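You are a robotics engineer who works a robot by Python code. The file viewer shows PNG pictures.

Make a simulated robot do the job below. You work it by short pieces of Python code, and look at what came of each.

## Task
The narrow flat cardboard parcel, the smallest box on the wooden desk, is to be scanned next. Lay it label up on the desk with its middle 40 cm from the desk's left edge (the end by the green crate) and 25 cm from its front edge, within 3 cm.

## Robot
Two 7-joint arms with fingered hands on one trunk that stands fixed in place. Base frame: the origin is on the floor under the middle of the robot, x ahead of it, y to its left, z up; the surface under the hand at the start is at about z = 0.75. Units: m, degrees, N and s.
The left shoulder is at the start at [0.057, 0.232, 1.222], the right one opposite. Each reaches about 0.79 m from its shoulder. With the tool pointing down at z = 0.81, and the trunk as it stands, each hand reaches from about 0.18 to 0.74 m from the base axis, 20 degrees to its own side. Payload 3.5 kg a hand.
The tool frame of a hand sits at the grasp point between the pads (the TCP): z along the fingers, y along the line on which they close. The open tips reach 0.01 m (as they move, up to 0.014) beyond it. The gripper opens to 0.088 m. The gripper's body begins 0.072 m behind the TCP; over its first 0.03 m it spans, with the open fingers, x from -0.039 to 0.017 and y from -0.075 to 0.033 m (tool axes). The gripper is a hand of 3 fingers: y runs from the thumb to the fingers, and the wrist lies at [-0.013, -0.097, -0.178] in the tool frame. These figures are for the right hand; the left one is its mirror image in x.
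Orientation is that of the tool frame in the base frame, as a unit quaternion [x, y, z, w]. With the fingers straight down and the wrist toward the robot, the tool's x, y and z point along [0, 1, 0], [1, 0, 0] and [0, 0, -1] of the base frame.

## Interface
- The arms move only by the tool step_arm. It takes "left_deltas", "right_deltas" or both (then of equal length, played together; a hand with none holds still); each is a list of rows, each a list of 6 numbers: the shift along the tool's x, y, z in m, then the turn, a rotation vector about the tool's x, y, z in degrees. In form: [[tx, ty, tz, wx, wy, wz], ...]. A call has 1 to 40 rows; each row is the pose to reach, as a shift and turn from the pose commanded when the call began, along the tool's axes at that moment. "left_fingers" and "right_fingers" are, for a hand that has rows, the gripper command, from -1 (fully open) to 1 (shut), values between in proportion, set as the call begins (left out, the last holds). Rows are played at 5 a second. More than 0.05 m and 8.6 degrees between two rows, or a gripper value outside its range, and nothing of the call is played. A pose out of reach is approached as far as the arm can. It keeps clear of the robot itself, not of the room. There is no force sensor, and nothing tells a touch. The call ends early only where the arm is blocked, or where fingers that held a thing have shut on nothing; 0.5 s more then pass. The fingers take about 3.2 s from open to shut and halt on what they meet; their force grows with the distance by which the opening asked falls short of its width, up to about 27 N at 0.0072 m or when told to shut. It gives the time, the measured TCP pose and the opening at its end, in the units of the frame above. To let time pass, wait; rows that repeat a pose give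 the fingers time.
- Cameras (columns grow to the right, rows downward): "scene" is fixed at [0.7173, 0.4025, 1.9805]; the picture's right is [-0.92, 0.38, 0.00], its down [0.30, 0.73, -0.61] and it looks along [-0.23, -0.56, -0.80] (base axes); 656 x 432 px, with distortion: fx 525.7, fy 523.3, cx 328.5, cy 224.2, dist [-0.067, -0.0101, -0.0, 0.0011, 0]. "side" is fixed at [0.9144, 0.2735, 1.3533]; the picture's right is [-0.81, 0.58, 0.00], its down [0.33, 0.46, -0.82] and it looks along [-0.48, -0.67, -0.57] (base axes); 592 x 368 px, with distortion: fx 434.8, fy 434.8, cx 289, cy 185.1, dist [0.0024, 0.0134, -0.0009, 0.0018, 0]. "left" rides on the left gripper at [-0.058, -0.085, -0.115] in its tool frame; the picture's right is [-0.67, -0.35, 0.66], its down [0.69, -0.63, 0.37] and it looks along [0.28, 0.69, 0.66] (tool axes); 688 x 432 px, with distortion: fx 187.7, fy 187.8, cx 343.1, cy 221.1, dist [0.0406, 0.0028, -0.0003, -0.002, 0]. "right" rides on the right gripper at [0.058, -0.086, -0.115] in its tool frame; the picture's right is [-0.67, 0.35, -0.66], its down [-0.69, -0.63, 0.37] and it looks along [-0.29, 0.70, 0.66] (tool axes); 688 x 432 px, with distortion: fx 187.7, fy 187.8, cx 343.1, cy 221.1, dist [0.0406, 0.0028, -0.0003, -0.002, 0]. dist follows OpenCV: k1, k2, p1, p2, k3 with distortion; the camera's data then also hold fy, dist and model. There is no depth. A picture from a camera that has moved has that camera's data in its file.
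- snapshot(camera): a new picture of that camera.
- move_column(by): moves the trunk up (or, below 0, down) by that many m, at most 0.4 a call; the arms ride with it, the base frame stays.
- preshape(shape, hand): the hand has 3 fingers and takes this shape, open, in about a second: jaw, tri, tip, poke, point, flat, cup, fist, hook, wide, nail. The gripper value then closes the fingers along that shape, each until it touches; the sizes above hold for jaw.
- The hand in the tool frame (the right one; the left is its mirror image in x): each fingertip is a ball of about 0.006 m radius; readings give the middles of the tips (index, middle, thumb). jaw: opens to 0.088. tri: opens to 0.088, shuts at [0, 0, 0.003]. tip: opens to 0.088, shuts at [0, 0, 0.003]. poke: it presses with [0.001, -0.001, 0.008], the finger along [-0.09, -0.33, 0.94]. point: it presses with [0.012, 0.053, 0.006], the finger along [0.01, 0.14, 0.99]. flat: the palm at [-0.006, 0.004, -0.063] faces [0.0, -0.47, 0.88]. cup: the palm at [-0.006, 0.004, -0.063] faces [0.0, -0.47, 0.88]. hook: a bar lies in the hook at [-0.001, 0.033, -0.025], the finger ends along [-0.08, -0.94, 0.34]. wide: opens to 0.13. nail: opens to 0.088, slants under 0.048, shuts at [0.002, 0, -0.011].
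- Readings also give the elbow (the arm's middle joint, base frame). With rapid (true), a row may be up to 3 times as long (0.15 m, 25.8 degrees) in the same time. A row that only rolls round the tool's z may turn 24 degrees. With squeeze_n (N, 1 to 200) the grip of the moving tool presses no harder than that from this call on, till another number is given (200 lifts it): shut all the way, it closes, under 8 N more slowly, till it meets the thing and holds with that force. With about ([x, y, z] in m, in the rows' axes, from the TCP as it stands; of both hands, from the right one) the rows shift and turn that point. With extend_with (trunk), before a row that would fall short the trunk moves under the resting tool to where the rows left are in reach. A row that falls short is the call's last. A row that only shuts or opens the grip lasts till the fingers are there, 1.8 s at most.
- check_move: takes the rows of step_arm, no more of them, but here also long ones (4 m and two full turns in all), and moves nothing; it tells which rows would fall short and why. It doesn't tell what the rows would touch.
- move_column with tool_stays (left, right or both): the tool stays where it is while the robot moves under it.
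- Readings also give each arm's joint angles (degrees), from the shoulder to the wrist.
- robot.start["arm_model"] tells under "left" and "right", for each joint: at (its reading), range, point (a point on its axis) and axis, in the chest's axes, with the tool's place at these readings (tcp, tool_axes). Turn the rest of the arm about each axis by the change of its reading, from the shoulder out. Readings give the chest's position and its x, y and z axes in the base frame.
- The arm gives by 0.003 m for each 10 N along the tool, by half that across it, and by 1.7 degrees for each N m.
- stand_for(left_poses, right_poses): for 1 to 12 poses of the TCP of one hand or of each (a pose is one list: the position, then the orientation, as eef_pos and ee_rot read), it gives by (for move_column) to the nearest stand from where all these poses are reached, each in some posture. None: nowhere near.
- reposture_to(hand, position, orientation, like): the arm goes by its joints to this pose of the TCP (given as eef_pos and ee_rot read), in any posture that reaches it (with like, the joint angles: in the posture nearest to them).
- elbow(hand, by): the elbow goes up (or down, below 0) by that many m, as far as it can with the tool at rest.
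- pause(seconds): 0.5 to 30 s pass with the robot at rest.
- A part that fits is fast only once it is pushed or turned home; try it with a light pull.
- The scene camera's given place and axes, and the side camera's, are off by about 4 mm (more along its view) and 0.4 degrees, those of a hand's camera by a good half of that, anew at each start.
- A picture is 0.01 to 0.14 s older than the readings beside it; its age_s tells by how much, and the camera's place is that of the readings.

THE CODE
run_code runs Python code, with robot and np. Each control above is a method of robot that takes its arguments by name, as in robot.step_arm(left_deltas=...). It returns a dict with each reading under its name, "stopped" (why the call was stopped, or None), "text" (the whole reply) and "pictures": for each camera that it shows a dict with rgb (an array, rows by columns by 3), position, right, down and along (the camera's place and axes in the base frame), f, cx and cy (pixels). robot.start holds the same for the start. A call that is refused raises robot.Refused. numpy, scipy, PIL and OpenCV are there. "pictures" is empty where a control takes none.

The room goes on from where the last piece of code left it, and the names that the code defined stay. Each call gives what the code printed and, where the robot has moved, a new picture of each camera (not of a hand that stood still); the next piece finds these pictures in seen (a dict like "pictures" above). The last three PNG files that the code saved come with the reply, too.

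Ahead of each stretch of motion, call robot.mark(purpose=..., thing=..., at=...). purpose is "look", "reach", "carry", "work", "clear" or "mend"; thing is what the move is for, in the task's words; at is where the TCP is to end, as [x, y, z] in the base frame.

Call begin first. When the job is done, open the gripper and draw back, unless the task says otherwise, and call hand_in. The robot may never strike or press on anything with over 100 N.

Request:
begin()

```text
The code runs in /workdir/runs/start0.
clock: 0.0
left_eef_pos: [0.5593, -0.0321, 1.1372]
left_ee_rot: [0.707, 0.707, 0.0, -0.001]
left_width: 0.0877
left_shape: jaw
left_fingertips: [[-0.0056, 0.0492, 0.0024], [0.0094, 0.0503, 0.0032], [0.0003, -0.0503, 0.0006]]
left_joint angles: [115.9, 32.0, -88.7, 80.8, 104.1, -86.2, 102.4]
left_elbow: [0.3377, 0.2393, 1.3359]
right_eef_pos: [0.3174, -0.3534, 0.9652]
right_ee_rot: [0.707, 0.707, -0.001, -0.001]
right_width: 0.0875
right_shape: jaw
right_fingertips: [[0.0046, 0.0485, 0.0015], [-0.0085, 0.05, 0.0034], [-0.0002, -0.05, 0.0007]]
right_joint angles: [-37.2, 90.2, 23.7, 143.8, 63.8, -62.1, 75.5]
right_elbow: [0.0032, -0.5409, 1.2159]
trunk travel left (down, up): [-0.274, 0.18]
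chest position: [0.0002, -0.0014, 1.1976]
chest axes: [[0.996, 0.0003, -0.0897], [-0.0002, 1.0, 0.0016], [0.0897, -0.0016, 0.996]]
at 0 s; pictures: scene, right, left, side
```

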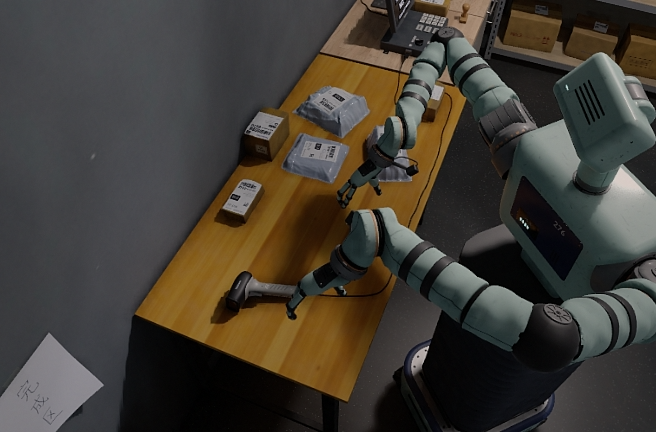

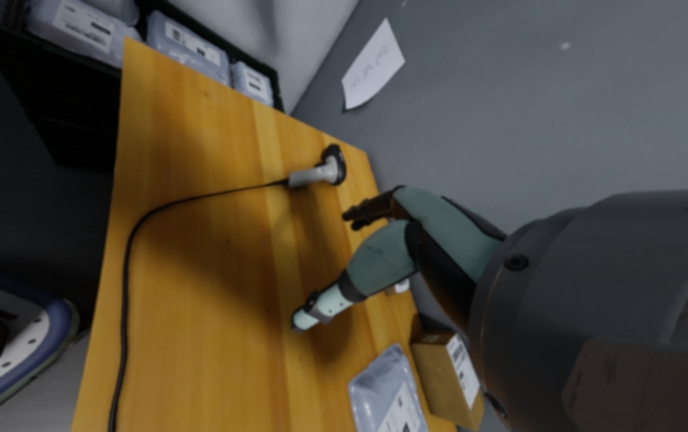

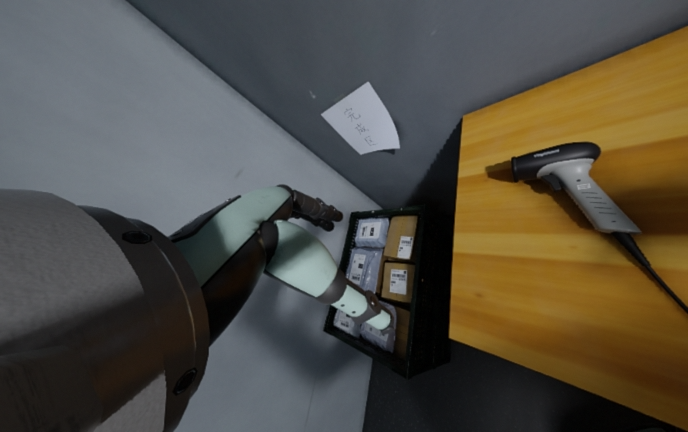

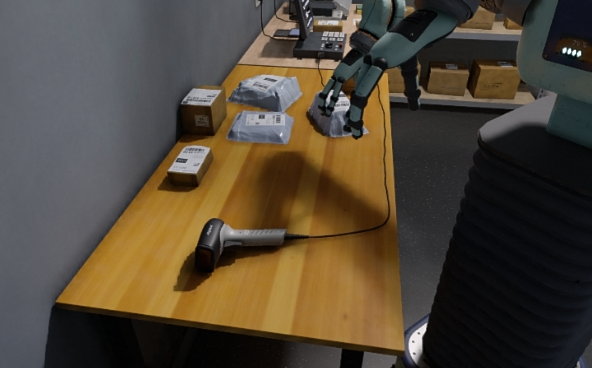

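```python
import cv2, os
from PIL import Image
print(robot.start.keys())
P=robot.start['pictures']
for k,v in P.items():
    print(k,{a:(b if a!='rgb' else b.shape) for a,b in v.items()})
print(robot.start['arm_model'])
def crop(p,box,s,name):
    im=Image.fromarray(p['rgb']).crop(box); im=im.resize((im.width*s,im.height*s),Image.BICUBIC); im.save(name)
crop(P['scene'],(120,20,500,420),3,'a.png')
crop(P['side'],(40,20,440,368),3,'b.png')
```

```text
dict_keys(['stopped', 'text', 'clock', 'left_eef_pos', 'left_ee_rot', 'left_width', 'left_shape', 'left_fingertips', 'left_joint angles', 'left_elbow', 'right_eef_pos', 'right_ee_rot', 'right_width', 'right_shape', 'right_fingertips', 'right_joint angles', 'right_elbow', 'trunk travel left (down, up)', 'chest position', 'chest axes', 'pictures', 'arm_model'])
scene {'position': array([0.7173, 0.4025, 1.9805]), 'right': array([-0.9245,  0.3812,  0.    ]), 'down': array([ 0.303 ,  0.735 , -0.6066]), 'along': array([-0.2312, -0.5608, -0.795 ]), 'f': 525.7, 'cx': 328.5, 'cy': 224.2, 'fy': 523.3, 'dist': array([-0.067 , -0.0101, -0.    ,  0.0011,  0.    ]), 'model': 'radial', 'age_s': 0.025, 'rgb': (432, 656, 3)}
right {'position': array([ 0.2325, -0.2973,  1.0783]), 'right': array([ 0.3495, -0.6703,  0.6547]), 'down': array([-0.6297, -0.6854, -0.3656]), 'along': array([ 0.6938, -0.2845, -0.6616]), 'f': 187.7, 'cx': 343.1, 'cy': 221.1, 'fy': 187.8, 'dist': array([ 0.0406,  0.0028, -0.0003, -0.002 ,  0.    ]), 'model': 'radial', 'age_s': 0.035, 'rgb': (432, 688, 3)}
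left {'position': array([ 0.4742, -0.09  ,  1.2512]), 'right': array([-0.3487, -0.6696, -0.6558]), 'down': array([-0.6315,  0.6849, -0.3635]), 'along': array([ 0.6926,  0.2873, -0.6616]), 'f': 187.7, 'cx': 343.1, 'cy': 221.1, 'fy': 187.8, 'dist': array([ 0.0406,  0.0028, -0.0003, -0.002 ,  0.    ]), 'model': 'radial', 'age_s': 0.046, 'rgb': (432, 688, 3)}
side {'position': array([0.9144, 0.2735, 1.3533]), 'right': array([-0.8111,  0.5849,  0.    ]), 'down': array([ 0.3325,  0.4612, -0.8226]), 'along': array([-0.4811, -0.6673, -0.5686]), 'f': 434.8, 'cx': 289.0, 'cy': 185.1, 'fy': 434.8, 'dist': array([ 0.0024,  0.0134, -0.0009,  0.0018,  0.    ]), 'model': 'radial', 'age_s': 0.016, 'rgb': (368, 592, 3)}
{'left': {'at': [115.93, 31.99, -88.74, 80.78, 104.14, -86.23, 102.39], 'range': [[-66.0, 170.0], [-23.0, 147.0], [-147.0, 147.0], [2.0, 144.0], [-164.0, 164.0], [-164.0, 164.0], [-172.0, 172.0]], 'point': [[0.0374, 0.1749, 0.0008], [0.0553, 0.2339, 0.028], [0.1337, 0.2447, 0.0715], [0.3232, 0.2421, 0.1683], [0.3795, 0.1648, 0.1755], [0.4488, -0.0161, 0.1602], [0.4858, -0.0162, 0.1195]], 'axis': [[0.0005, -0.9558, -0.294], [-0.4391, -0.2644, 0.8587], [-0.8685, -0.1197, -0.481], [0.4441, 0.2432, -0.8624], [-0.3565, 0.931, 0.079], [-0.9625, 0.1855, -0.1981], [-0.6718, 0.0016, 0.7407]], 'slides': [False, False, False, False, False, False, False], 'tcp': [0.5614, -0.0292, -0.0081], 'tool_axes': [[0.0001, 1.0, -0.0021], [0.9959, 0.0001, 0.0907], [0.0907, -0.0021, -0.9959]]}, 'right': {'at': [-37.25, 90.23, 23.75, 143.81, 63.81, -62.13, 75.51], 'range': [[-66.0, 170.0], [-23.0, 147.0], [-147.0, 147.0], [2.0, 144.0], [-164.0, 164.0], [-164.0, 164.0], [-172.0, 172.0]], 'point': [[0.0374, -0.1711, 0.0013], [0.0253, -0.2373, 0.0053], [0.0093, -0.326, 0.0109], [-0.0002, -0.5385, 0.0182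], [0.0843, -0.4971, -0.0008], [0.2224, -0.3643, -0.0334], [0.2594, -0.3644, -0.0741]], 'axis': [[-0.0008, -0.9549, 0.297], [-0.7972, 0.1799, 0.5763], [-0.1768, -0.9823, 0.062], [0.2074, 0.0244, 0.978], [0.7108, 0.6831, -0.1677], [0.957, -0.2162, 0.1932], [0.6718, -0.0016, -0.7407]], 'slides': [False, False, False, False, False, False, False], 'tcp': [0.3351, -0.352, -0.2017], 'tool_axes': [[0.0, 1.0, -0.0022], [0.9959, 0.0002, 0.0907], [0.0907, -0.0022, -0.9959]]}}
at 0 s; pictures: a.png, b.png
```

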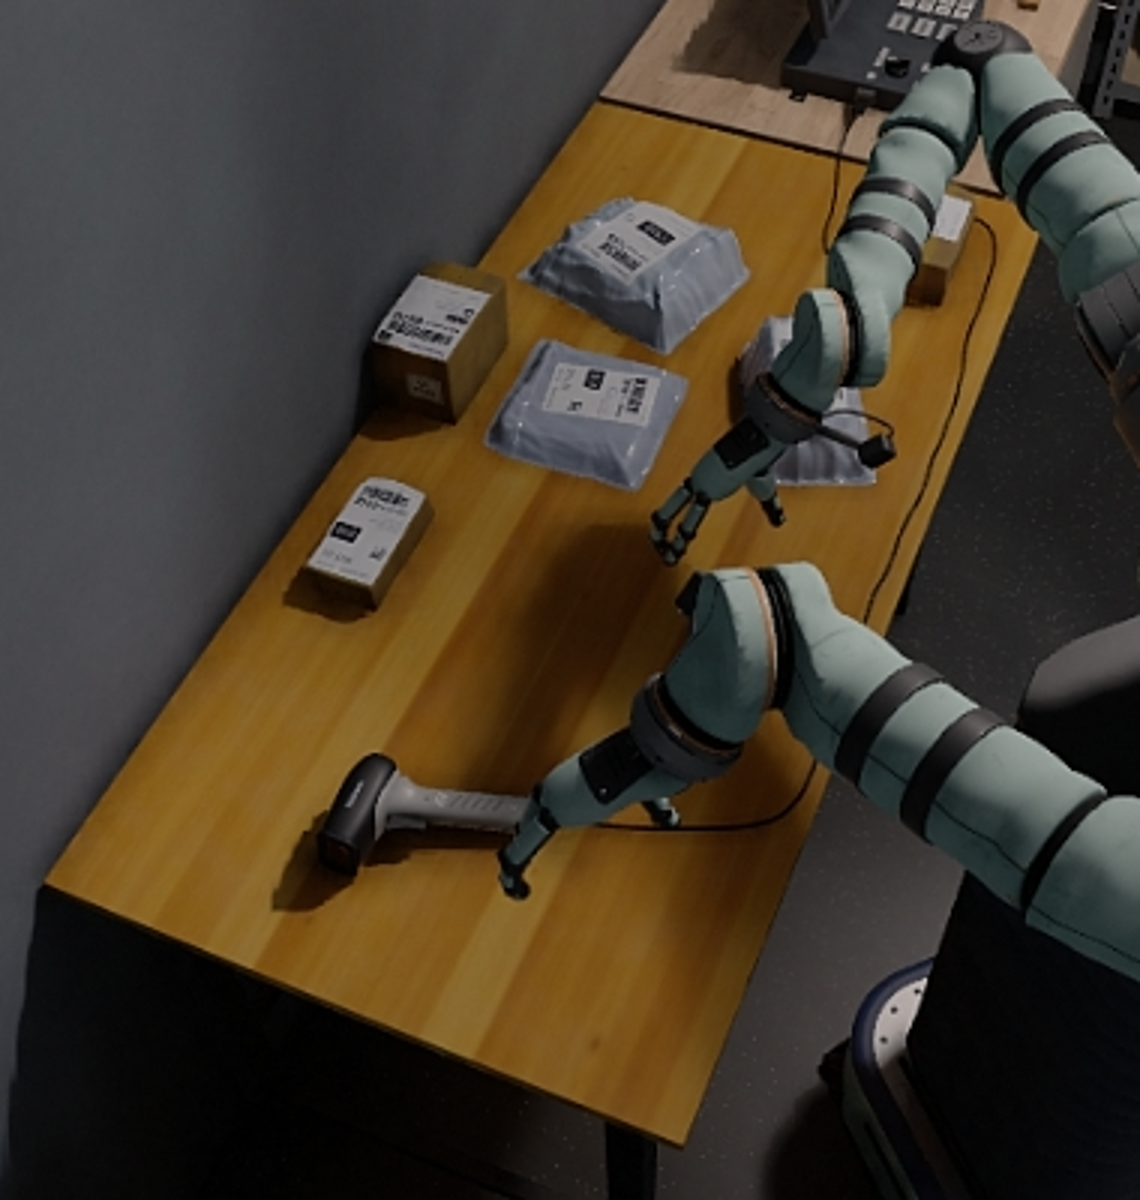

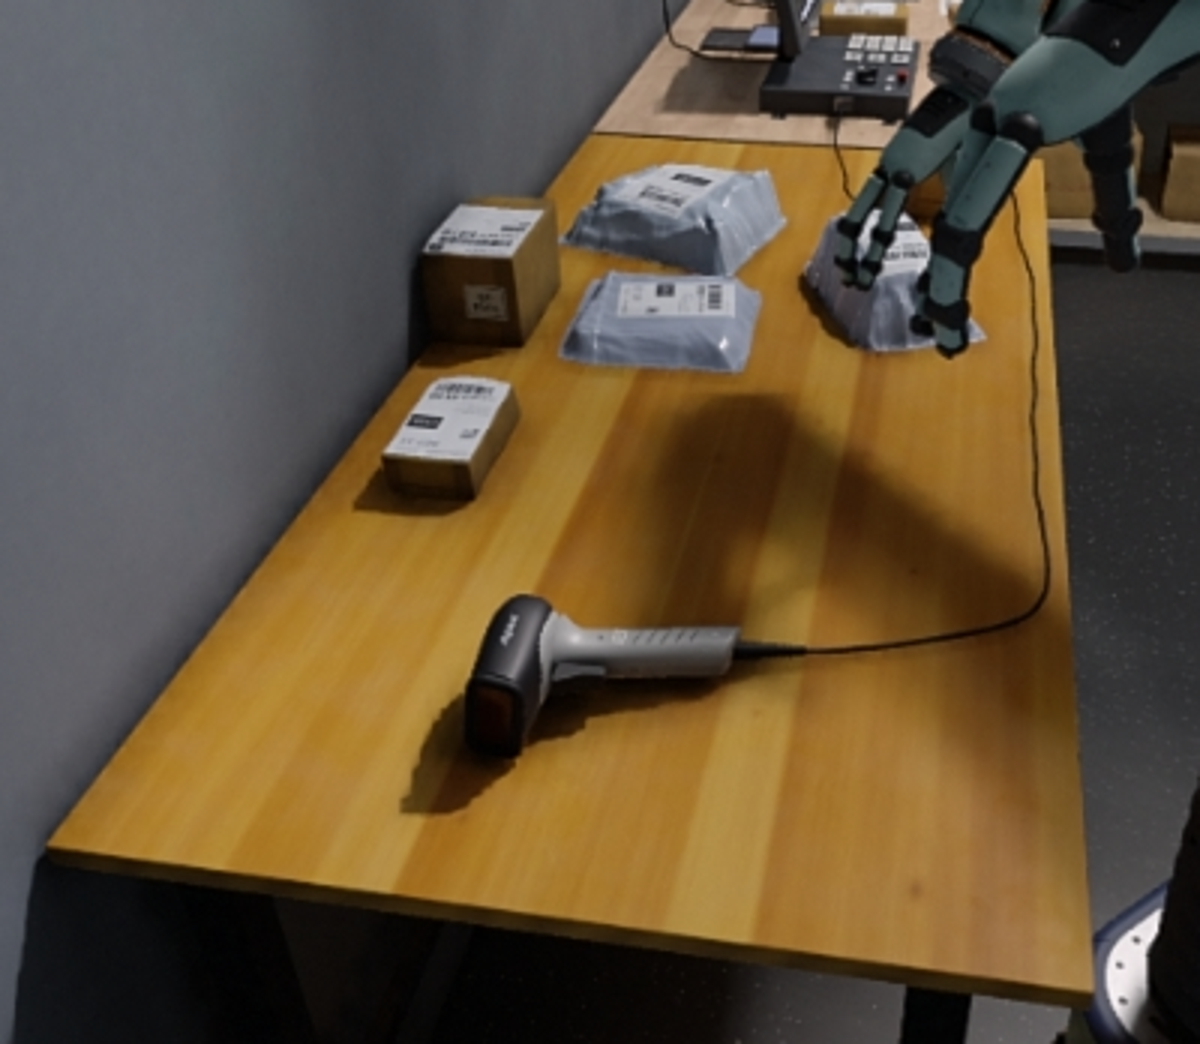

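```python
def ray(p,u,v):
    K=np.array([[p['f'],0,p['cx']],[0,p['fy'],p['cy']],[0,0,1.]])
    x,y=cv2.undistortPointsIter(np.array([[[u,v]]],float),K,np.array(p['dist']),None,None,(3,100,1e-9))[0,0]
    d=p['right']*x+p['down']*y+p['along']; return np.array(p['position']),d/np.linalg.norm(d)
def onz(p,u,v,z=0.75):
    o,d=ray(p,u,v); return o+d*(z-o[2])/d[2]
def tri(obs):
    A=np.zeros((3,3));b=np.zeros(3);rs=[]
    for p,u,v in obs:
        o,d=ray(p,u,v);M=np.eye(3)-np.outer(d,d);A+=M;b+=M@o;rs.append((M,o))
    X=np.linalg.solve(A,b); return X,[round(float(np.linalg.norm(M@(X-o))),4) for M,o in rs]
def proj(p,X):
    X=np.atleast_2d(X)-p['position']; C=np.stack([X@p['right'],X@p['down'],X@p['along']],1)
    K=np.array([[p['f'],0,p['cx']],[0,p['fy'],p['cy']],[0,0,1.]])
    return cv2.projectPoints(C,np.zeros(3),np.zeros(3),K,np.array(p['dist']))[0][:,0]
np.set_printoptions(precision=4,suppress=True)
sc=lambda u,v:(P['scene'],120+(u+.5)/3-.5,20+(v+.5)/3-.5)
sd=lambda u,v:(P['side'],40+(u+.5)/3-.5,20+(v+.5)/3-.5)
print('back left',tri([sc(45,882),sd(47,846),(P['left'],463,115)]))
print('front left',tri([sc(684,1142),sd(1092,992),(P['left'],449,337),(P['right'],125,38)]))
print('back right',tri([sc(599,101),sd(591,135)]))
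for o in [sc(45,882),sd(47,846),(P['left'],463,115),(P['right'],367,152),sc(684,1142),sd(1092,992),(P['left'],449,337),(P['right'],125,38),sd(1043,160),sc(1036,236)]: print(onz(*o))
crop(P['scene'],(400,65,470,135),12,'a.png')
crop(P['scene'],(205,165,280,235),12,'b.png')
crop(P['side'],(150,135,225,200),12,'c.png')
```

```text
back left (array([ 0.9468, -0.3825,  0.7508]), [0.0026, 0.0017, 0.0012])
front left (array([0.5205, 0.0397, 0.7463]), [0.005, 0.0021, 0.0051, 0.0022])
back right (array([ 0.0626, -1.2793,  0.7423]), [0.0011, 0.0011])
[ 0.9451 -0.3849  0.75  ]
[ 0.9484 -0.3824  0.75  ]
[ 0.9478 -0.3817  0.75  ]
[ 0.9473 -0.385   0.75  ]
[0.5178 0.0367 0.75  ]
[0.5253 0.0418 0.75  ]
[0.5227 0.0433 0.75  ]
[0.5147 0.0334 0.75  ]
[-0.3524 -0.8318  0.75  ]
[-0.3207 -0.8117  0.75  ]
at 0 s; pictures: a.png, b.png, c.png
```

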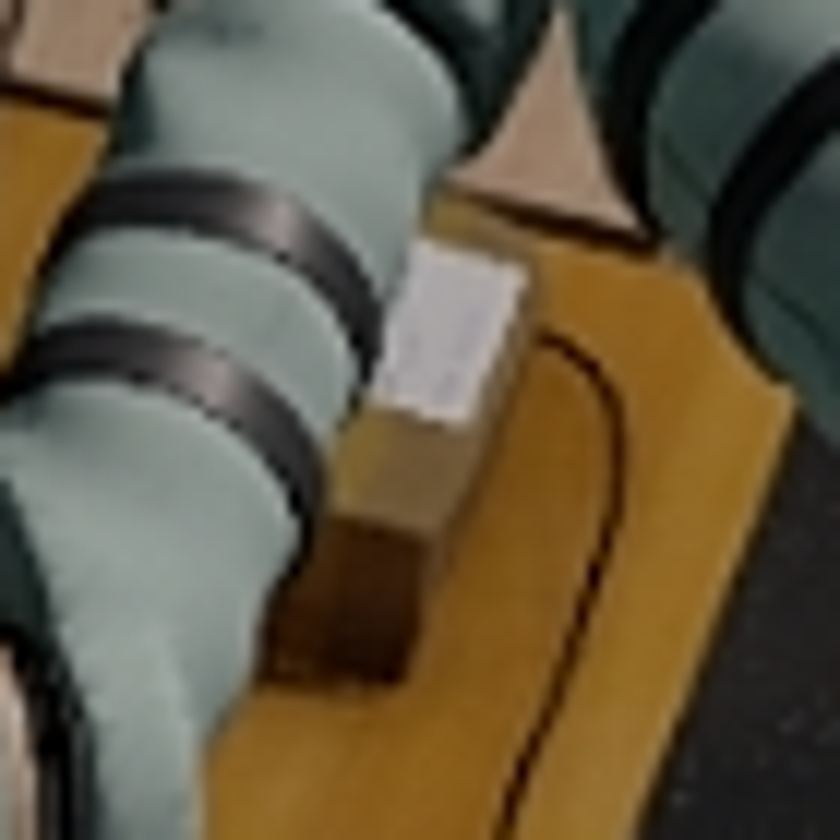

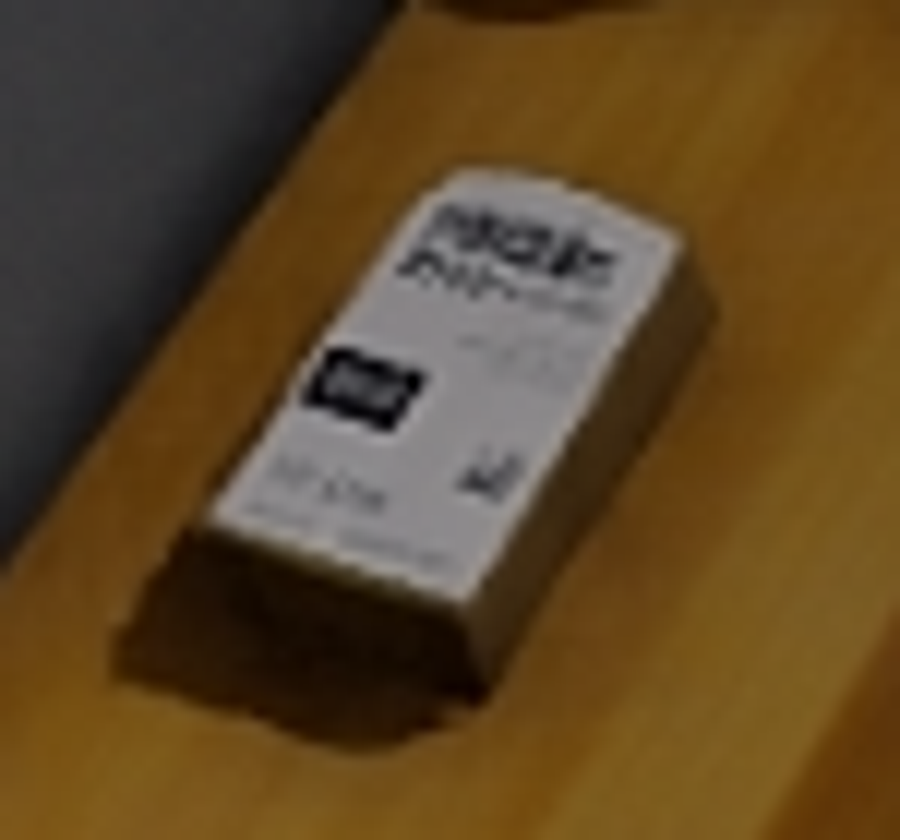

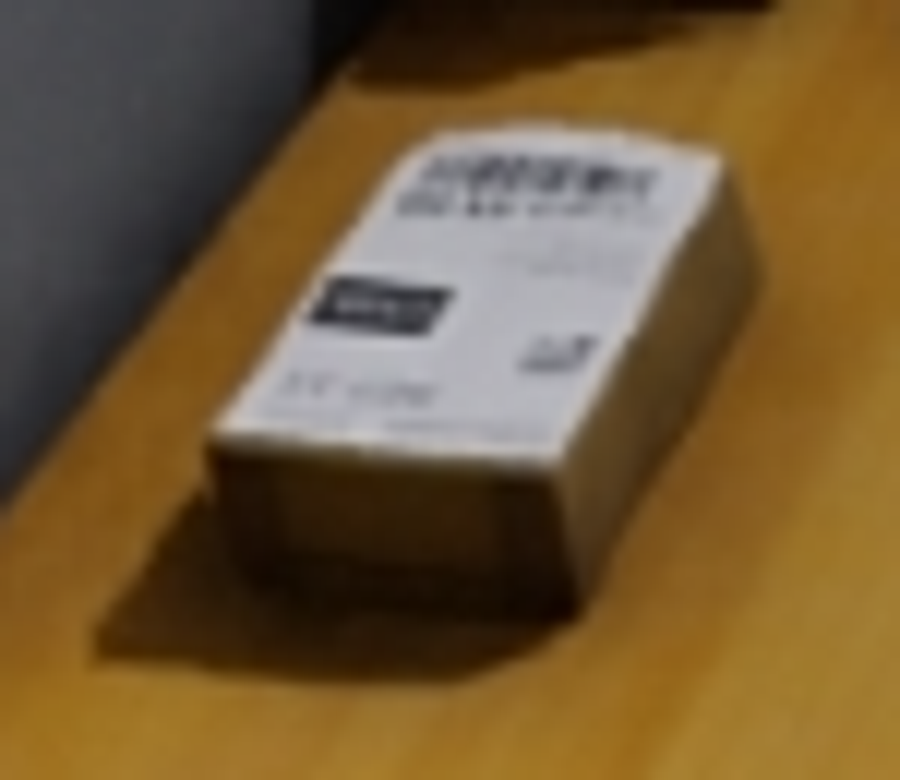

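```python
def cp(p,box,s): return lambda u,v:(p,box[0]+(u+.5)/s-.5,box[1]+(v+.5)/s-.5)
A=cp(P['scene'],(400,65),12);B=cp(P['scene'],(205,165),12);C=cp(P['side'],(150,135),12)
FL=np.array([0.5205,0.039,0.75]); eu=np.array([-1,-1,0])/2**.5; ev=np.array([1,-1,0])/2**.5
def dk(X): return np.array([(X-FL)@eu,(X-FL)@ev,X[2]])
for n,a,b in [('top near back',B(200,525),C(207,440)),('top near front',B(465,607),C(558,470)),('top far front',B(686,238),C(725,155)),('top far back',B(445,168),C(420,135)),('bot near front',B(487,703),C(580,618)),('bot far front',B(722,315),C(765,275))]:
    X,e=tri([a,b]);print(n,X,e,dk(X), dk(onz(*a,0.79 if 'top' in n else .75)),dk(onz(*b,0.79 if 'top' in n else .75)))
print('hidden')
for q in [(405,685),(265,680)]: print(dk(onz(*A(*q))))
for z in (0.79,0.81,0.83,0.85):
    print(z,[dk(onz(*A(*q),z)) for q in [(425,535),(325,515),(545,255),(430,205)]])
print('big',dk(tri([sc(455,422),sd(524,345)])[0]),dk(tri([sc(448,362),sd(513,258)])[0]),dk(tri([sc(371,341),sd(422,253)])[0]),dk(tri([sc(505,278),sd(553,200)])[0]))
print('scanner',dk(tri([sc(345,876),sd(505,758)])[0]),dk(tri([sc(375,756),sd(525,597)])[0]),dk(onz(*sd(738,650),.765)))
print('cord',[dk(onz(*sd(*q))) for q in [(810,651),(950,637),(1030,615),(1047,560)]])
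print('bag',[dk(onz(*sd(*q))) for q in [(560,358),(743,372),(865,350),(985,338)]])
T=FL+.4*eu+.25*ev;print(T,proj(P['scene'],T),proj(P['side'],T))
crop(P['side'],(310,55,400,145),10,'a.png')
crop(P['right'],(330,230,510,432),5,'b.png')
```

```text
top near back [ 0.6381 -0.6163  0.7837] [0.0006, 0.0006] [0.3802 0.5465 0.7837] [0.3761 0.5437 0.79  ] [0.3709 0.541  0.79  ]
top near front [ 0.5848 -0.5675  0.7822] [0.001, 0.001] [0.3834 0.4743 0.7822] [0.3784 0.4715 0.79  ] [0.3717 0.4682 0.79  ]
top far front [ 0.4982 -0.6625  0.7815] [0.0006, 0.0006] [0.5118 0.4802 0.7815] [0.5055 0.4766 0.79  ] [0.4974 0.4741 0.79  ]
top far back [ 0.5484 -0.7102  0.781 ] [0.0, 0.0] [0.5101 0.5495 0.781 ] [0.5033 0.5445 0.79  ] [0.4951 0.5427 0.79  ]
bot near front [ 0.5852 -0.5648  0.7475] [0.0004, 0.0004] [0.3812 0.4727 0.7475] [0.3797 0.4719 0.75  ] [0.3777 0.4708 0.75  ]
bot far front [ 0.4917 -0.663   0.7482] [0.0006, 0.0006] [0.5167 0.476  0.7482] [0.5155 0.4758 0.75  ] [0.5136 0.4743 0.75  ]
hidden
[1.0274 0.0795 0.75  ]
[1.0136 0.1177 0.75  ]
0.79 [array([1.046 , 0.0851, 0.79  ]), array([1.0432, 0.1141, 0.79  ]), array([1.1855, 0.0861, 0.79  ]), array([1.1953, 0.1244, 0.79  ])]
0.81 [array([1.0218, 0.0817, 0.81  ]), array([1.019 , 0.1102, 0.81  ]), array([1.1589, 0.0826, 0.81  ]), array([1.1686, 0.1204, 0.81  ])]
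0.83 [array([0.9975, 0.0783, 0.83  ]), array([0.9949, 0.1063, 0.83  ]), array([1.1323, 0.0792, 0.83  ]), array([1.1418, 0.1163, 0.83  ])]
0.85 [array([0.9733, 0.0749, 0.85  ]), array([0.9707, 0.1024, 0.85  ]), array([1.1058, 0.0758, 0.85  ]), array([1.1151, 0.1122, 0.85  ])]
big [0.6423 0.5137 0.7488] [0.6394 0.5129 0.8417] [0.6377 0.6023 0.8412] [0.781  0.5148 0.8425]
scanner [0.1104 0.3598 0.7455] [0.2021 0.3699 0.8024] [0.2139 0.2263 0.765 ]
cord [array([0.2377, 0.1797, 0.75  ]), array([0.2681, 0.0844, 0.75  ]), array([0.3015, 0.0286, 0.75  ]), array([0.3695, 0.0149, 0.75  ])]
bag [array([0.619 , 0.4682, 0.75  ]), array([0.62  , 0.2901, 0.75  ]), array([0.6818, 0.1803, 0.75  ]), array([0.7253, 0.0659, 0.75  ])]
[ 0.4144 -0.4206  0.75  ] [[316.7437 241.4088]] [[288.8057 189.2155]]
at 0 s; pictures: a.png, b.png
```

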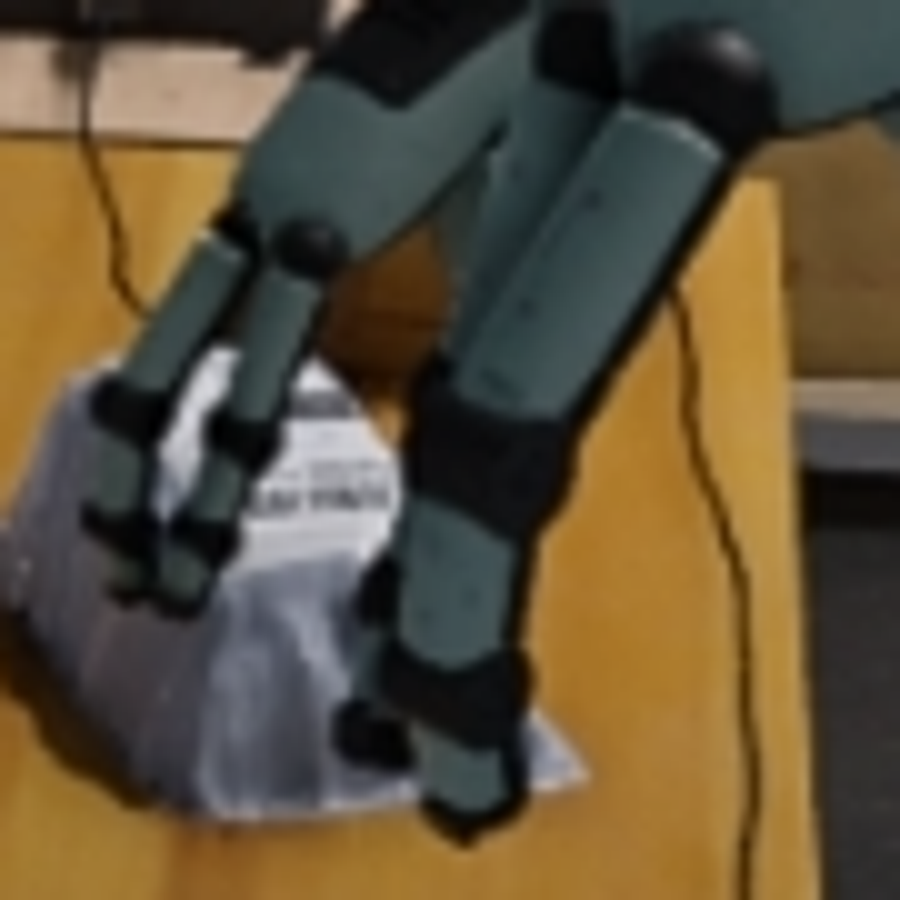

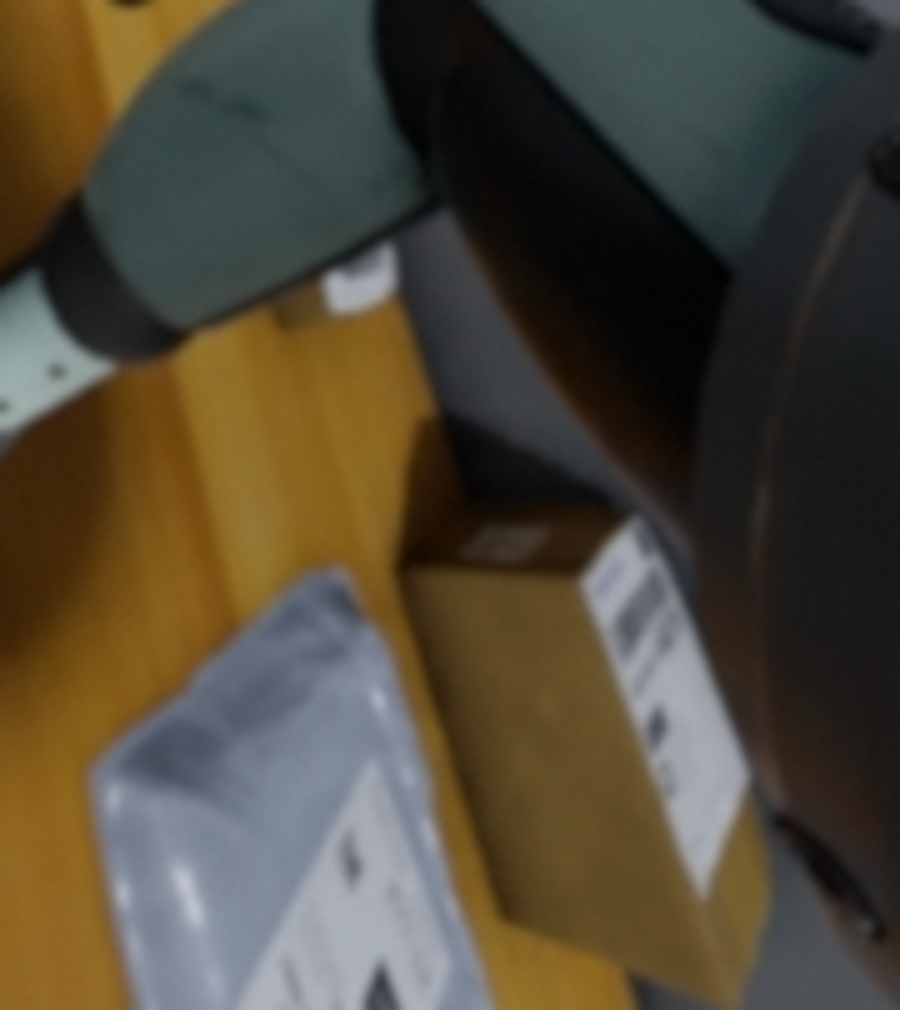

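```python
from scipy.spatial.transform import Rotation as R, Slerp
D=cp(P['side'],(310,55),10)
print('hidden box in side view',dk(onz(*D(400,385))),dk(onz(*D(345,375))))
for q in [(335,290),(440,230)]:
    o,d=ray(*D(*q)); t=(1.025-(o-FL)@eu)/(d@eu); print(dk(o+t*d))
def Rdown(yaw):
    a=np.radians(yaw); y=np.array([np.cos(a),np.sin(a),0]); z=np.array([0,0,-1.]); return R.from_matrix(np.stack([np.cross(y,z),y,z],1))
def rows(p0,R0,poses):
    return [list(map(float,np.r_[R0.inv().apply(np.array(p)-p0),(R0.inv()*r).as_rotvec(degrees=True)])) for p,r in poses]
cur_p=np.array(robot.start['right_eef_pos']);cur_R=R.from_quat(robot.start['right_ee_rot'])
G=FL+.447*eu+.512*ev;G[2]=.766;RG=Rdown(-43.3)
Tp=T.copy();Tp[2]=.766;RT=Rdown(-45)
print(G)
print(robot.stand_for(right_poses=[list(G)+list(RG.as_quat()),list(G+[0,0,.08])+list(RG.as_quat()),list(Tp)+list(RT.as_quat())])['text'])
print(robot.check_move(right_deltas=rows(cur_p,cur_R,[(G+[0,0,.08],RG),(G,RG),(G+[0,0,.06],RG),(Tp+[0,0,.06],RT),(Tp,RT)]))['text'])
```

```text
hidden box in side view [1.0123 0.1337 0.75  ] [1.0182 0.1532 0.75  ]
[1.025  0.1592 0.7783]
[1.025  0.1247 0.8022]
[ 0.5665 -0.6391  0.766 ]
by: -0.2
right hand would fall short: row 2, 3 (row 2: the arm is stretched; short by 0.049 m and 0.0 degrees; another posture of the arm reaches the last pose; with extend_with the robot looks for a place from which the rows are in reach)
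right fingertips at the last pose, as now bent (base frame): [[0.451, -0.452, 0.765], [0.442, -0.463, 0.764], [0.378, -0.386, 0.766]]
at 0 s; pictures: scene, side
```

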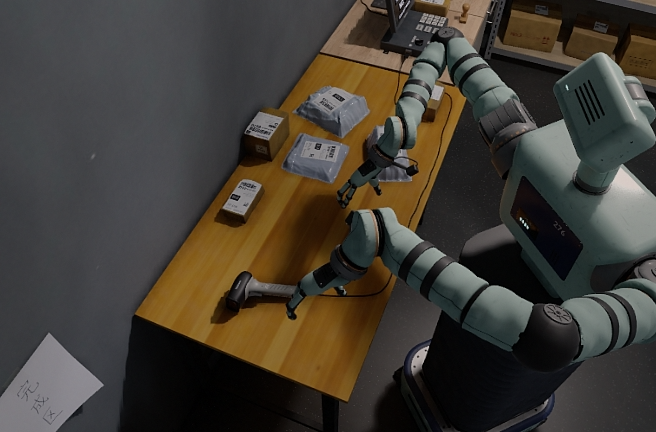

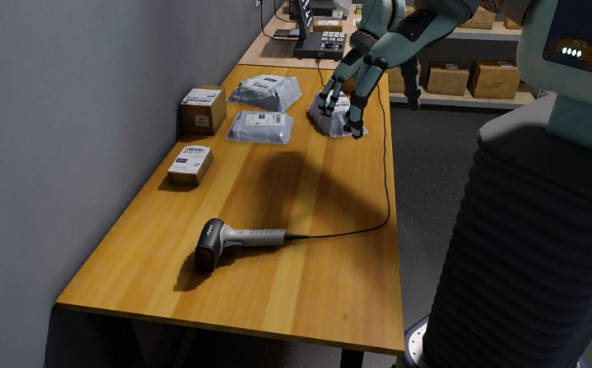

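```python
from scipy.interpolate import BSpline
def path(ctrl,R1,n):
    ctrl=np.array([cur_p]+list(ctrl),float); k=min(3,len(ctrl)-1)
    t=np.r_[[0]*k,np.linspace(0,1,len(ctrl)-k+1),[1]*k]; pts=BSpline(t,ctrl,k)(np.linspace(0,1,400))
    L=np.r_[0,np.cumsum(np.linalg.norm(np.diff(pts,axis=0),axis=1))]
    s=(1-np.cos(np.pi*np.arange(1,n+1)/n))/2
    sl=Slerp([0,1],R.concatenate([cur_R,R1]))
    return [(np.array([np.interp(a*L[-1],L,pts[:,i]) for i in range(3)]),sl(min(a,1))) for a in s]
def go(poses,**kw):
    global cur_p,cur_R
    r=robot.step_arm(right_deltas=rows(cur_p,cur_R,poses),**kw)
    cur_p,cur_R=poses[-1]; print(r['text']); return r
H=G-0.012*ev;H[2]=0.86
robot.mark(purpose='reach',thing='narrow flat cardboard parcel',at=list(map(float,H)))
r=go(path([H],RG,15))
if not r['stopped']:
    r=robot.move_column(by=-0.2,tool_stays='right');print(r['text'])
```

```text
clock: 4.3
left_eef_pos: [0.5593, -0.0326, 1.1372]
left_ee_rot: [0.707, 0.707, 0.0, -0.001]
left_width: 0.0877
left_shape: jaw
left_fingertips: [[-0.0056, 0.0492, 0.0024], [0.0094, 0.0503, 0.0032], [0.0003, -0.0503, 0.0006]]
left_joint angles: [116.1, 32.0, -88.8, 81.0, 104.2, -86.4, 102.6]
left_elbow: [0.3369, 0.2397, 1.3363]
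right_eef_pos: [0.5557, -0.6308, 0.8617]
right_ee_rot: [0.918, 0.396, 0.0, -0.001]
right_width: 0.0882
right_shape: jaw
right_fingertips: [[0.0046, 0.0485, 0.0015], [-0.0085, 0.05, 0.0034], [-0.0002, -0.05, 0.0007]]
right_joint angles: [40.4, 60.5, -26.7, 46.9, 62.1, -58.9, 53.3]
right_elbow: [0.2108, -0.4744, 1.0894]
right joints allow a turn about the tool's z of: [40.0, -30.0]
trunk travel left (down, up): [-0.274, 0.18]
chest position: [0.0011, -0.0027, 1.199]
chest axes: [[0.9959, 0.0002, -0.0906], [0.0, 1.0, 0.0019], [0.0906, -0.0019, 0.9959]]
clock: 8.0
left_eef_pos: [0.5593, -0.0321, 0.9383]
left_ee_rot: [0.707, 0.707, 0.002, -0.001]
left_width: 0.0877
left_shape: jaw
left_fingertips: [[-0.0056, 0.0492, 0.0024], [0.0094, 0.0503, 0.0032], [0.0003, -0.0503, 0.0006]]
left_joint angles: [137.9, 42.2, -86.2, 100.3, 111.4, -98.7, 119.7]
left_elbow: [0.4046, 0.2627, 1.1368]
right_eef_pos: [0.557, -0.6313, 0.8632]
right_ee_rot: [0.918, 0.396, 0.0, -0.001]
right_width: 0.0882
right_shape: jaw
right_fingertips: [[0.0046, 0.0485, 0.0015], [-0.0085, 0.05, 0.0034], [-0.0002, -0.05, 0.0007]]
right_joint angles: [24.3, 102.4, 0.4, 79.9, 97.4, -77.9, 67.2]
right_elbow: [0.1931, -0.5301, 1.0201]
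trunk travel left (down, up): [-0.074, 0.38]
chest position: [0.087, -0.002, 0.9765]
chest axes: [[0.9271, 0.0007, -0.3749], [0.0, 1.0, 0.0019], [0.3749, -0.0017, 0.9271]]
at 8 s; pictures: scene, right, left, side
```

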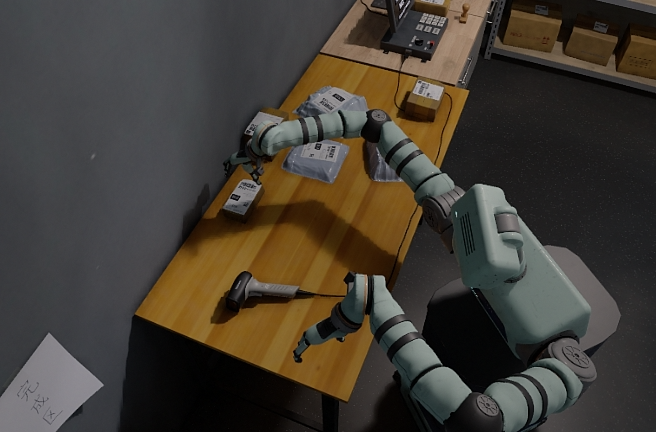

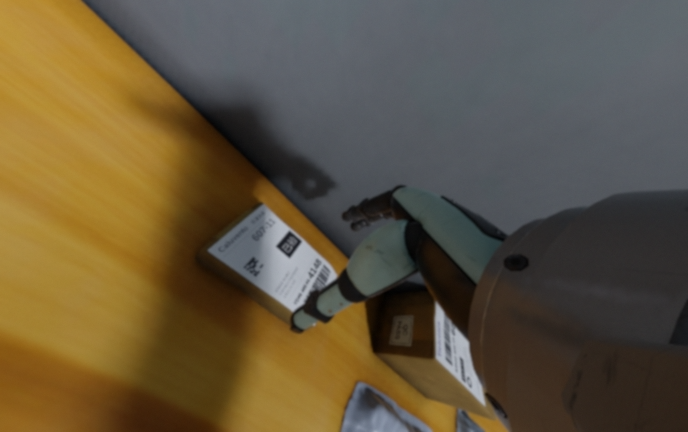

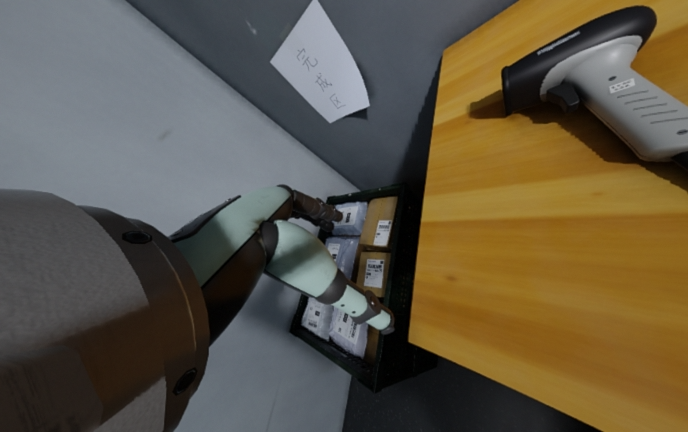

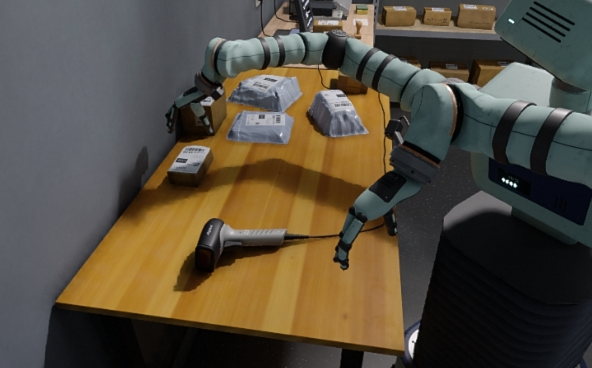

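```python
S1=dict(seen)
def boxpts(c,ang,l=.132,w=.072,z0=.748,z1=.782):
    a=np.radians(ang);u=np.cos(a)*eu+np.sin(a)*ev;v=-np.sin(a)*eu+np.cos(a)*ev
    return np.array([[*(c+su*l/2*u+sv*w/2*v)[:2],z] for z in (z1,z0) for su,sv in [(-1,-1),(-1,1),(1,1),(1,-1)]])
def over(p,box,s,pts,name):
    im=np.array(Image.fromarray(p['rgb']).crop(box).resize(((box[2]-box[0])*s,(box[3]-box[1])*s),Image.BICUBIC))
    for q in proj(p,pts):
        cv2.circle(im,tuple(int(round(x)) for x in (q-box[:2]+.5)*s-.5),3,(255,0,0),-1)
    Image.fromarray(im).save(name)
over(seen['right'],(185,180,385,345),6,boxpts(G,1.7),'a.png')
tips=np.array(r['right_eef_pos'])+R.from_quat(r['right_ee_rot']).apply(r['right_fingertips'])
over(seen['side'],(145,85,245,200),9,np.r_[boxpts(G,1.7),tips],'b.png')
over(seen['scene'],(200,135,290,235),10,np.r_[boxpts(G,1.7),tips],'c.png')
print('left cam corners',dk(onz(seen['left'],409,342)),dk(onz(seen['left'],444,51)),dk(onz(seen['left'],604,431)))
```

```text
left cam corners [-0.0043 -0.0016  0.75  ] [-0.0029  0.5967  0.75  ] [ 0.1506 -0.0012  0.75  ]
at 8 s; pictures: a.png, b.png, c.png
```

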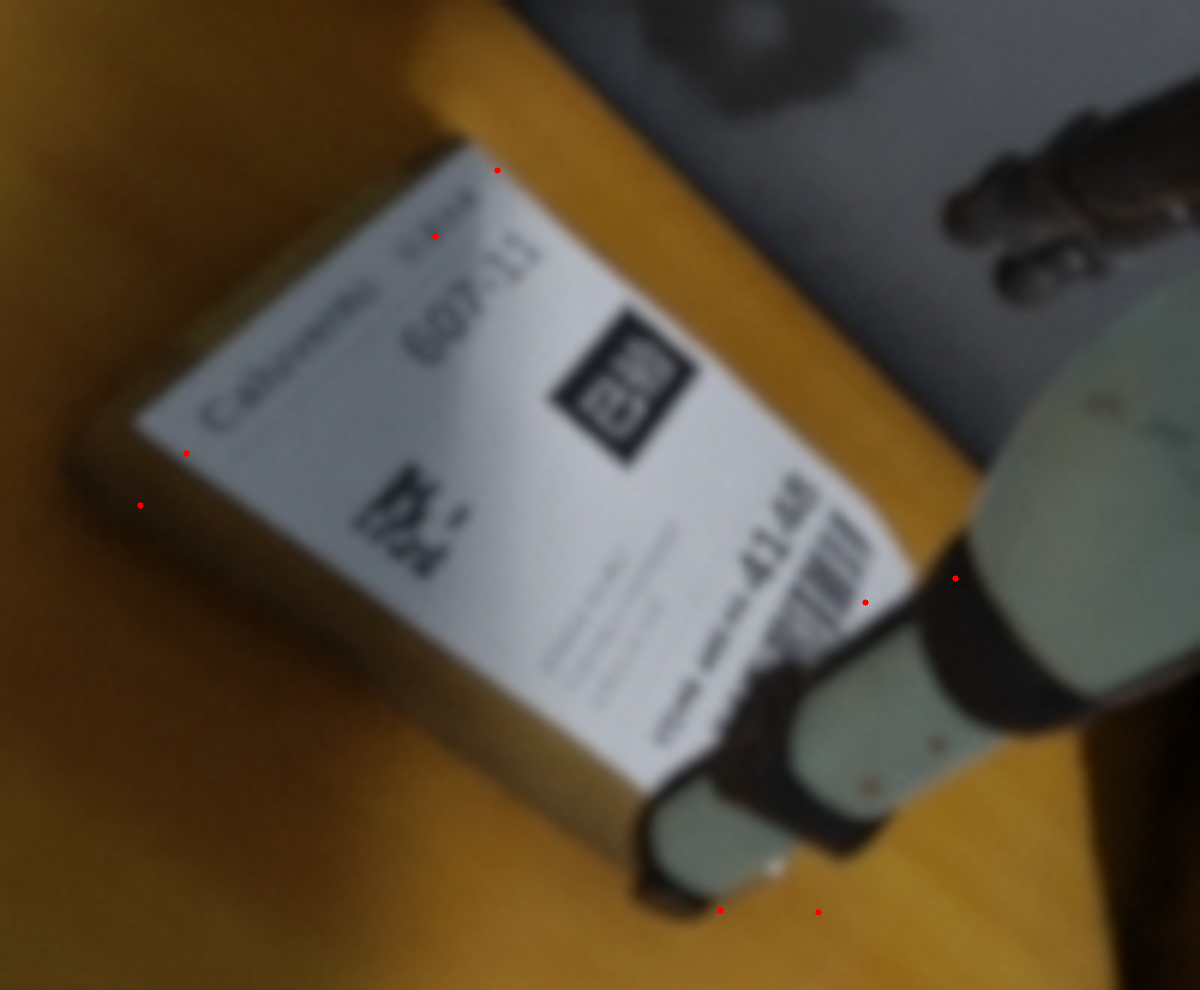

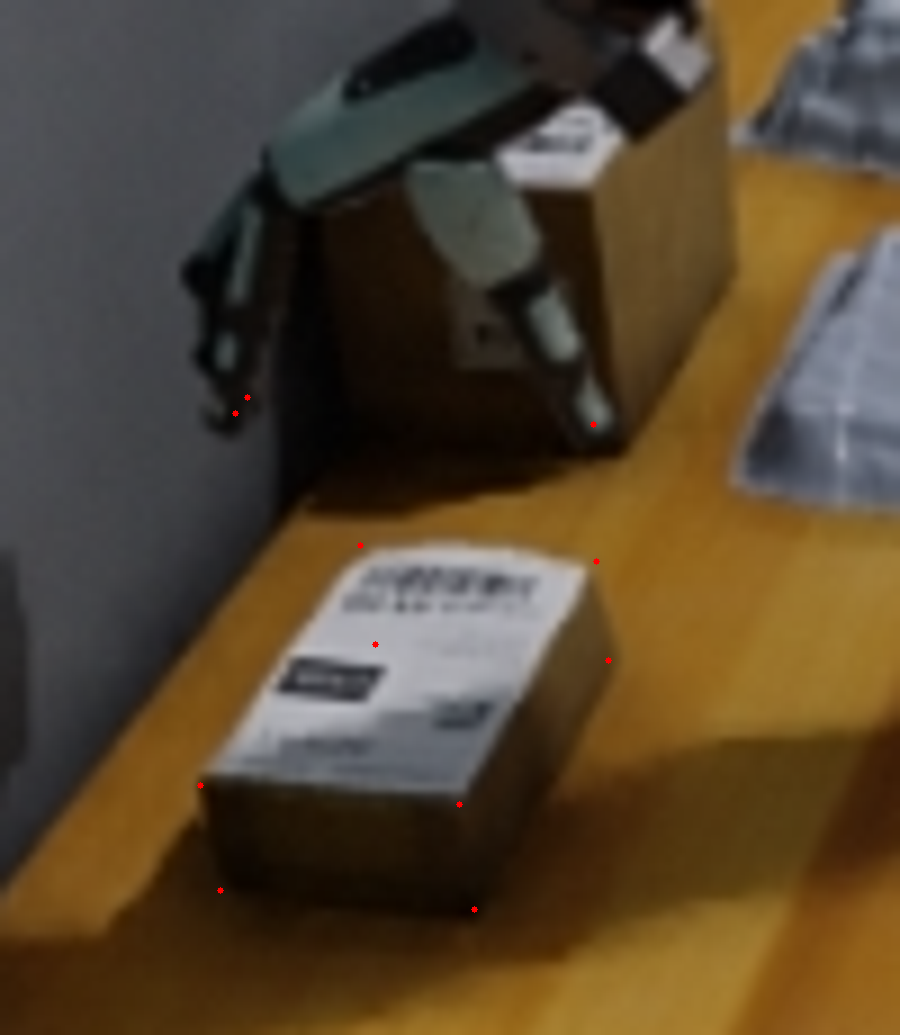

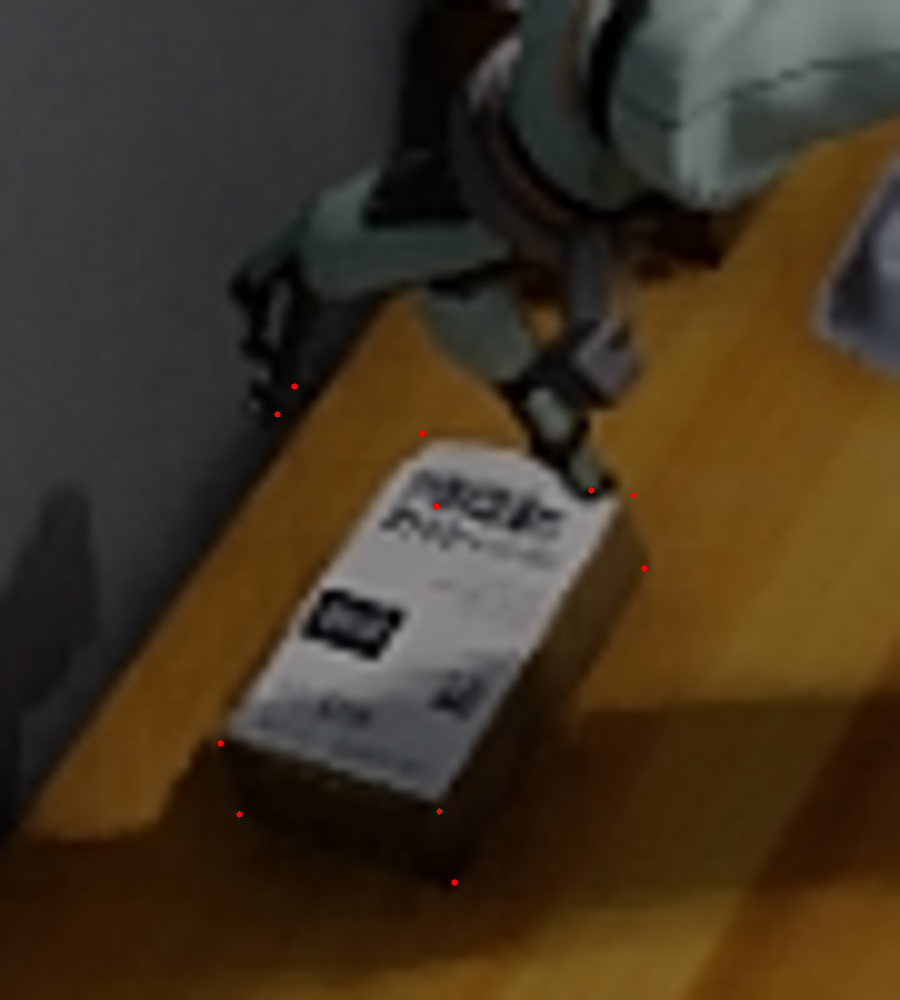

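```python
a=cp(S1['right'],(185,180),6);b=cp(S1['side'],(145,85),9);c=cp(S1['scene'],(200,135),10)
for n,o in [('label near front',[a(133,423),b(463,795),c(440,800)]),('label near back',[a(470,145),b(207,776),c(226,735)]),('black block',[a(625,386),b(331,679),c(352,624)]),('qr',[a(410,520),b(464,716),c(457,696)]),('bottom near front',[a(62,470),b(481,913),c(456,884)])]:
    X,e=tri(o);print(n,dk(X),e)
for z in (.782,.786,.79):
    print(z,[dk(onz(*a(*q),z))[:2] for q in [(108,405),(133,423),(645,790),(455,133),(470,145),(830,468),(915,578)]])
print('bottom',[dk(onz(*a(*q),.75))[:2] for q in [(62,470),(400,720),(630,868)]])
print('desk back edge',[dk(onz(*a(*q),.75))[:2] for q in [(497,0),(980,470)]],dk(onz(S1['right'],83,0)))
print(proj(S1['right'],tips), (proj(S1['right'],tips)-[185,180]+.5)*6-.5)
```

```text
label near front [0.3763 0.47   0.7916] [0.0012, 0.002, 0.0027]
label near back [0.375  0.5405 0.7905] [0.001, 0.0016, 0.0022]
black block [0.4253 0.5251 0.7919] [0.0015, 0.0015, 0.0029]
qr [0.4126 0.4827 0.7922] [0.0012, 0.0018, 0.0028]
bottom near front [0.3725 0.4684 0.7567] [0.0018, 0.0023, 0.003]
0.782 [array([0.3702, 0.473 ]), array([0.3742, 0.4731]), array([0.4726, 0.4759]), array([0.3698, 0.5458]), array([0.3732, 0.5461]), array([0.4716, 0.5483]), array([0.5025, 0.5427])]
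0.786 [array([0.3706, 0.4718]), array([0.3746, 0.4719]), array([0.471 , 0.4747]), array([0.3703, 0.5431]), array([0.3736, 0.5434]), array([0.47  , 0.5456]), array([0.5002, 0.5401])]
0.79 [array([0.3711, 0.4706]), array([0.3749, 0.4707]), array([0.4694, 0.4734]), array([0.3707, 0.5404]), array([0.3739, 0.5407]), array([0.4683, 0.5429]), array([0.4979, 0.5375])]
bottom [array([0.3704, 0.4711]), array([0.4385, 0.4705]), array([0.4914, 0.4737])]
desk back edge [array([0.3487, 0.6023]), array([0.5244, 0.6038])] [0.1181 0.604  0.75  ]
[[349.174  218.7969]
 [356.928  227.4242]
 [303.3667 322.6695]] [[ 987.5442  235.2816]
 [1034.068   287.0452]
 [ 712.7001  858.5169]]
at 8 s; pictures: none, as the robot has not moved
```

```python
G=FL+.439*eu+.509*ev;G[2]=.768
cur_p=np.array(r['right_eef_pos']);cur_p[2]-=.001
robot.mark(purpose='reach',thing='narrow flat cardboard parcel',at=list(map(float,G)))
r=go(path([G+[0,0,.065],G+[0,0,.04],G],RG,8))
print(G,dk(np.array(r['right_eef_pos'])))
```

```text
clock: 10.1
left_eef_pos: [0.5598, -0.0316, 0.9378]
left_ee_rot: [0.707, 0.707, 0.0, -0.001]
left_width: 0.0877
left_shape: jaw
left_fingertips: [[-0.0056, 0.0492, 0.0024], [0.0094, 0.0503, 0.0032], [0.0003, -0.0503, 0.0006]]
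left_joint angles: [137.8, 42.1, -86.2, 100.1, 111.3, -98.7, 119.6]
left_elbow: [0.4079, 0.2639, 1.1355]
right_eef_pos: [0.5689, -0.6303, 0.7698]
right_ee_rot: [0.918, 0.396, 0.001, 0.0]
right_width: 0.0879
right_shape: jaw
right_fingertips: [[0.0045, 0.0503, 0.0023], [-0.0085, 0.05, 0.0034], [0.0002, -0.0518, 0.0004]]
right_joint angles: [28.9, 91.2, -8.1, 79.7, 83.4, -71.7, 68.9]
right_elbow: [0.2031, -0.5372, 0.9648]
right joints allow a turn about the tool's z of: [90.0, -80.0]
trunk travel left (down, up): [-0.074, 0.38]
chest position: [0.0867, -0.0021, 0.9771]
chest axes: [[0.9272, 0.0005, -0.3745], [-0.0001, 1.0, 0.0012], [0.3745, -0.001, 0.9272]]
[ 0.57   -0.6313  0.768 ] [0.439  0.5075 0.7698]
at 10 s; pictures: scene, right, side
```

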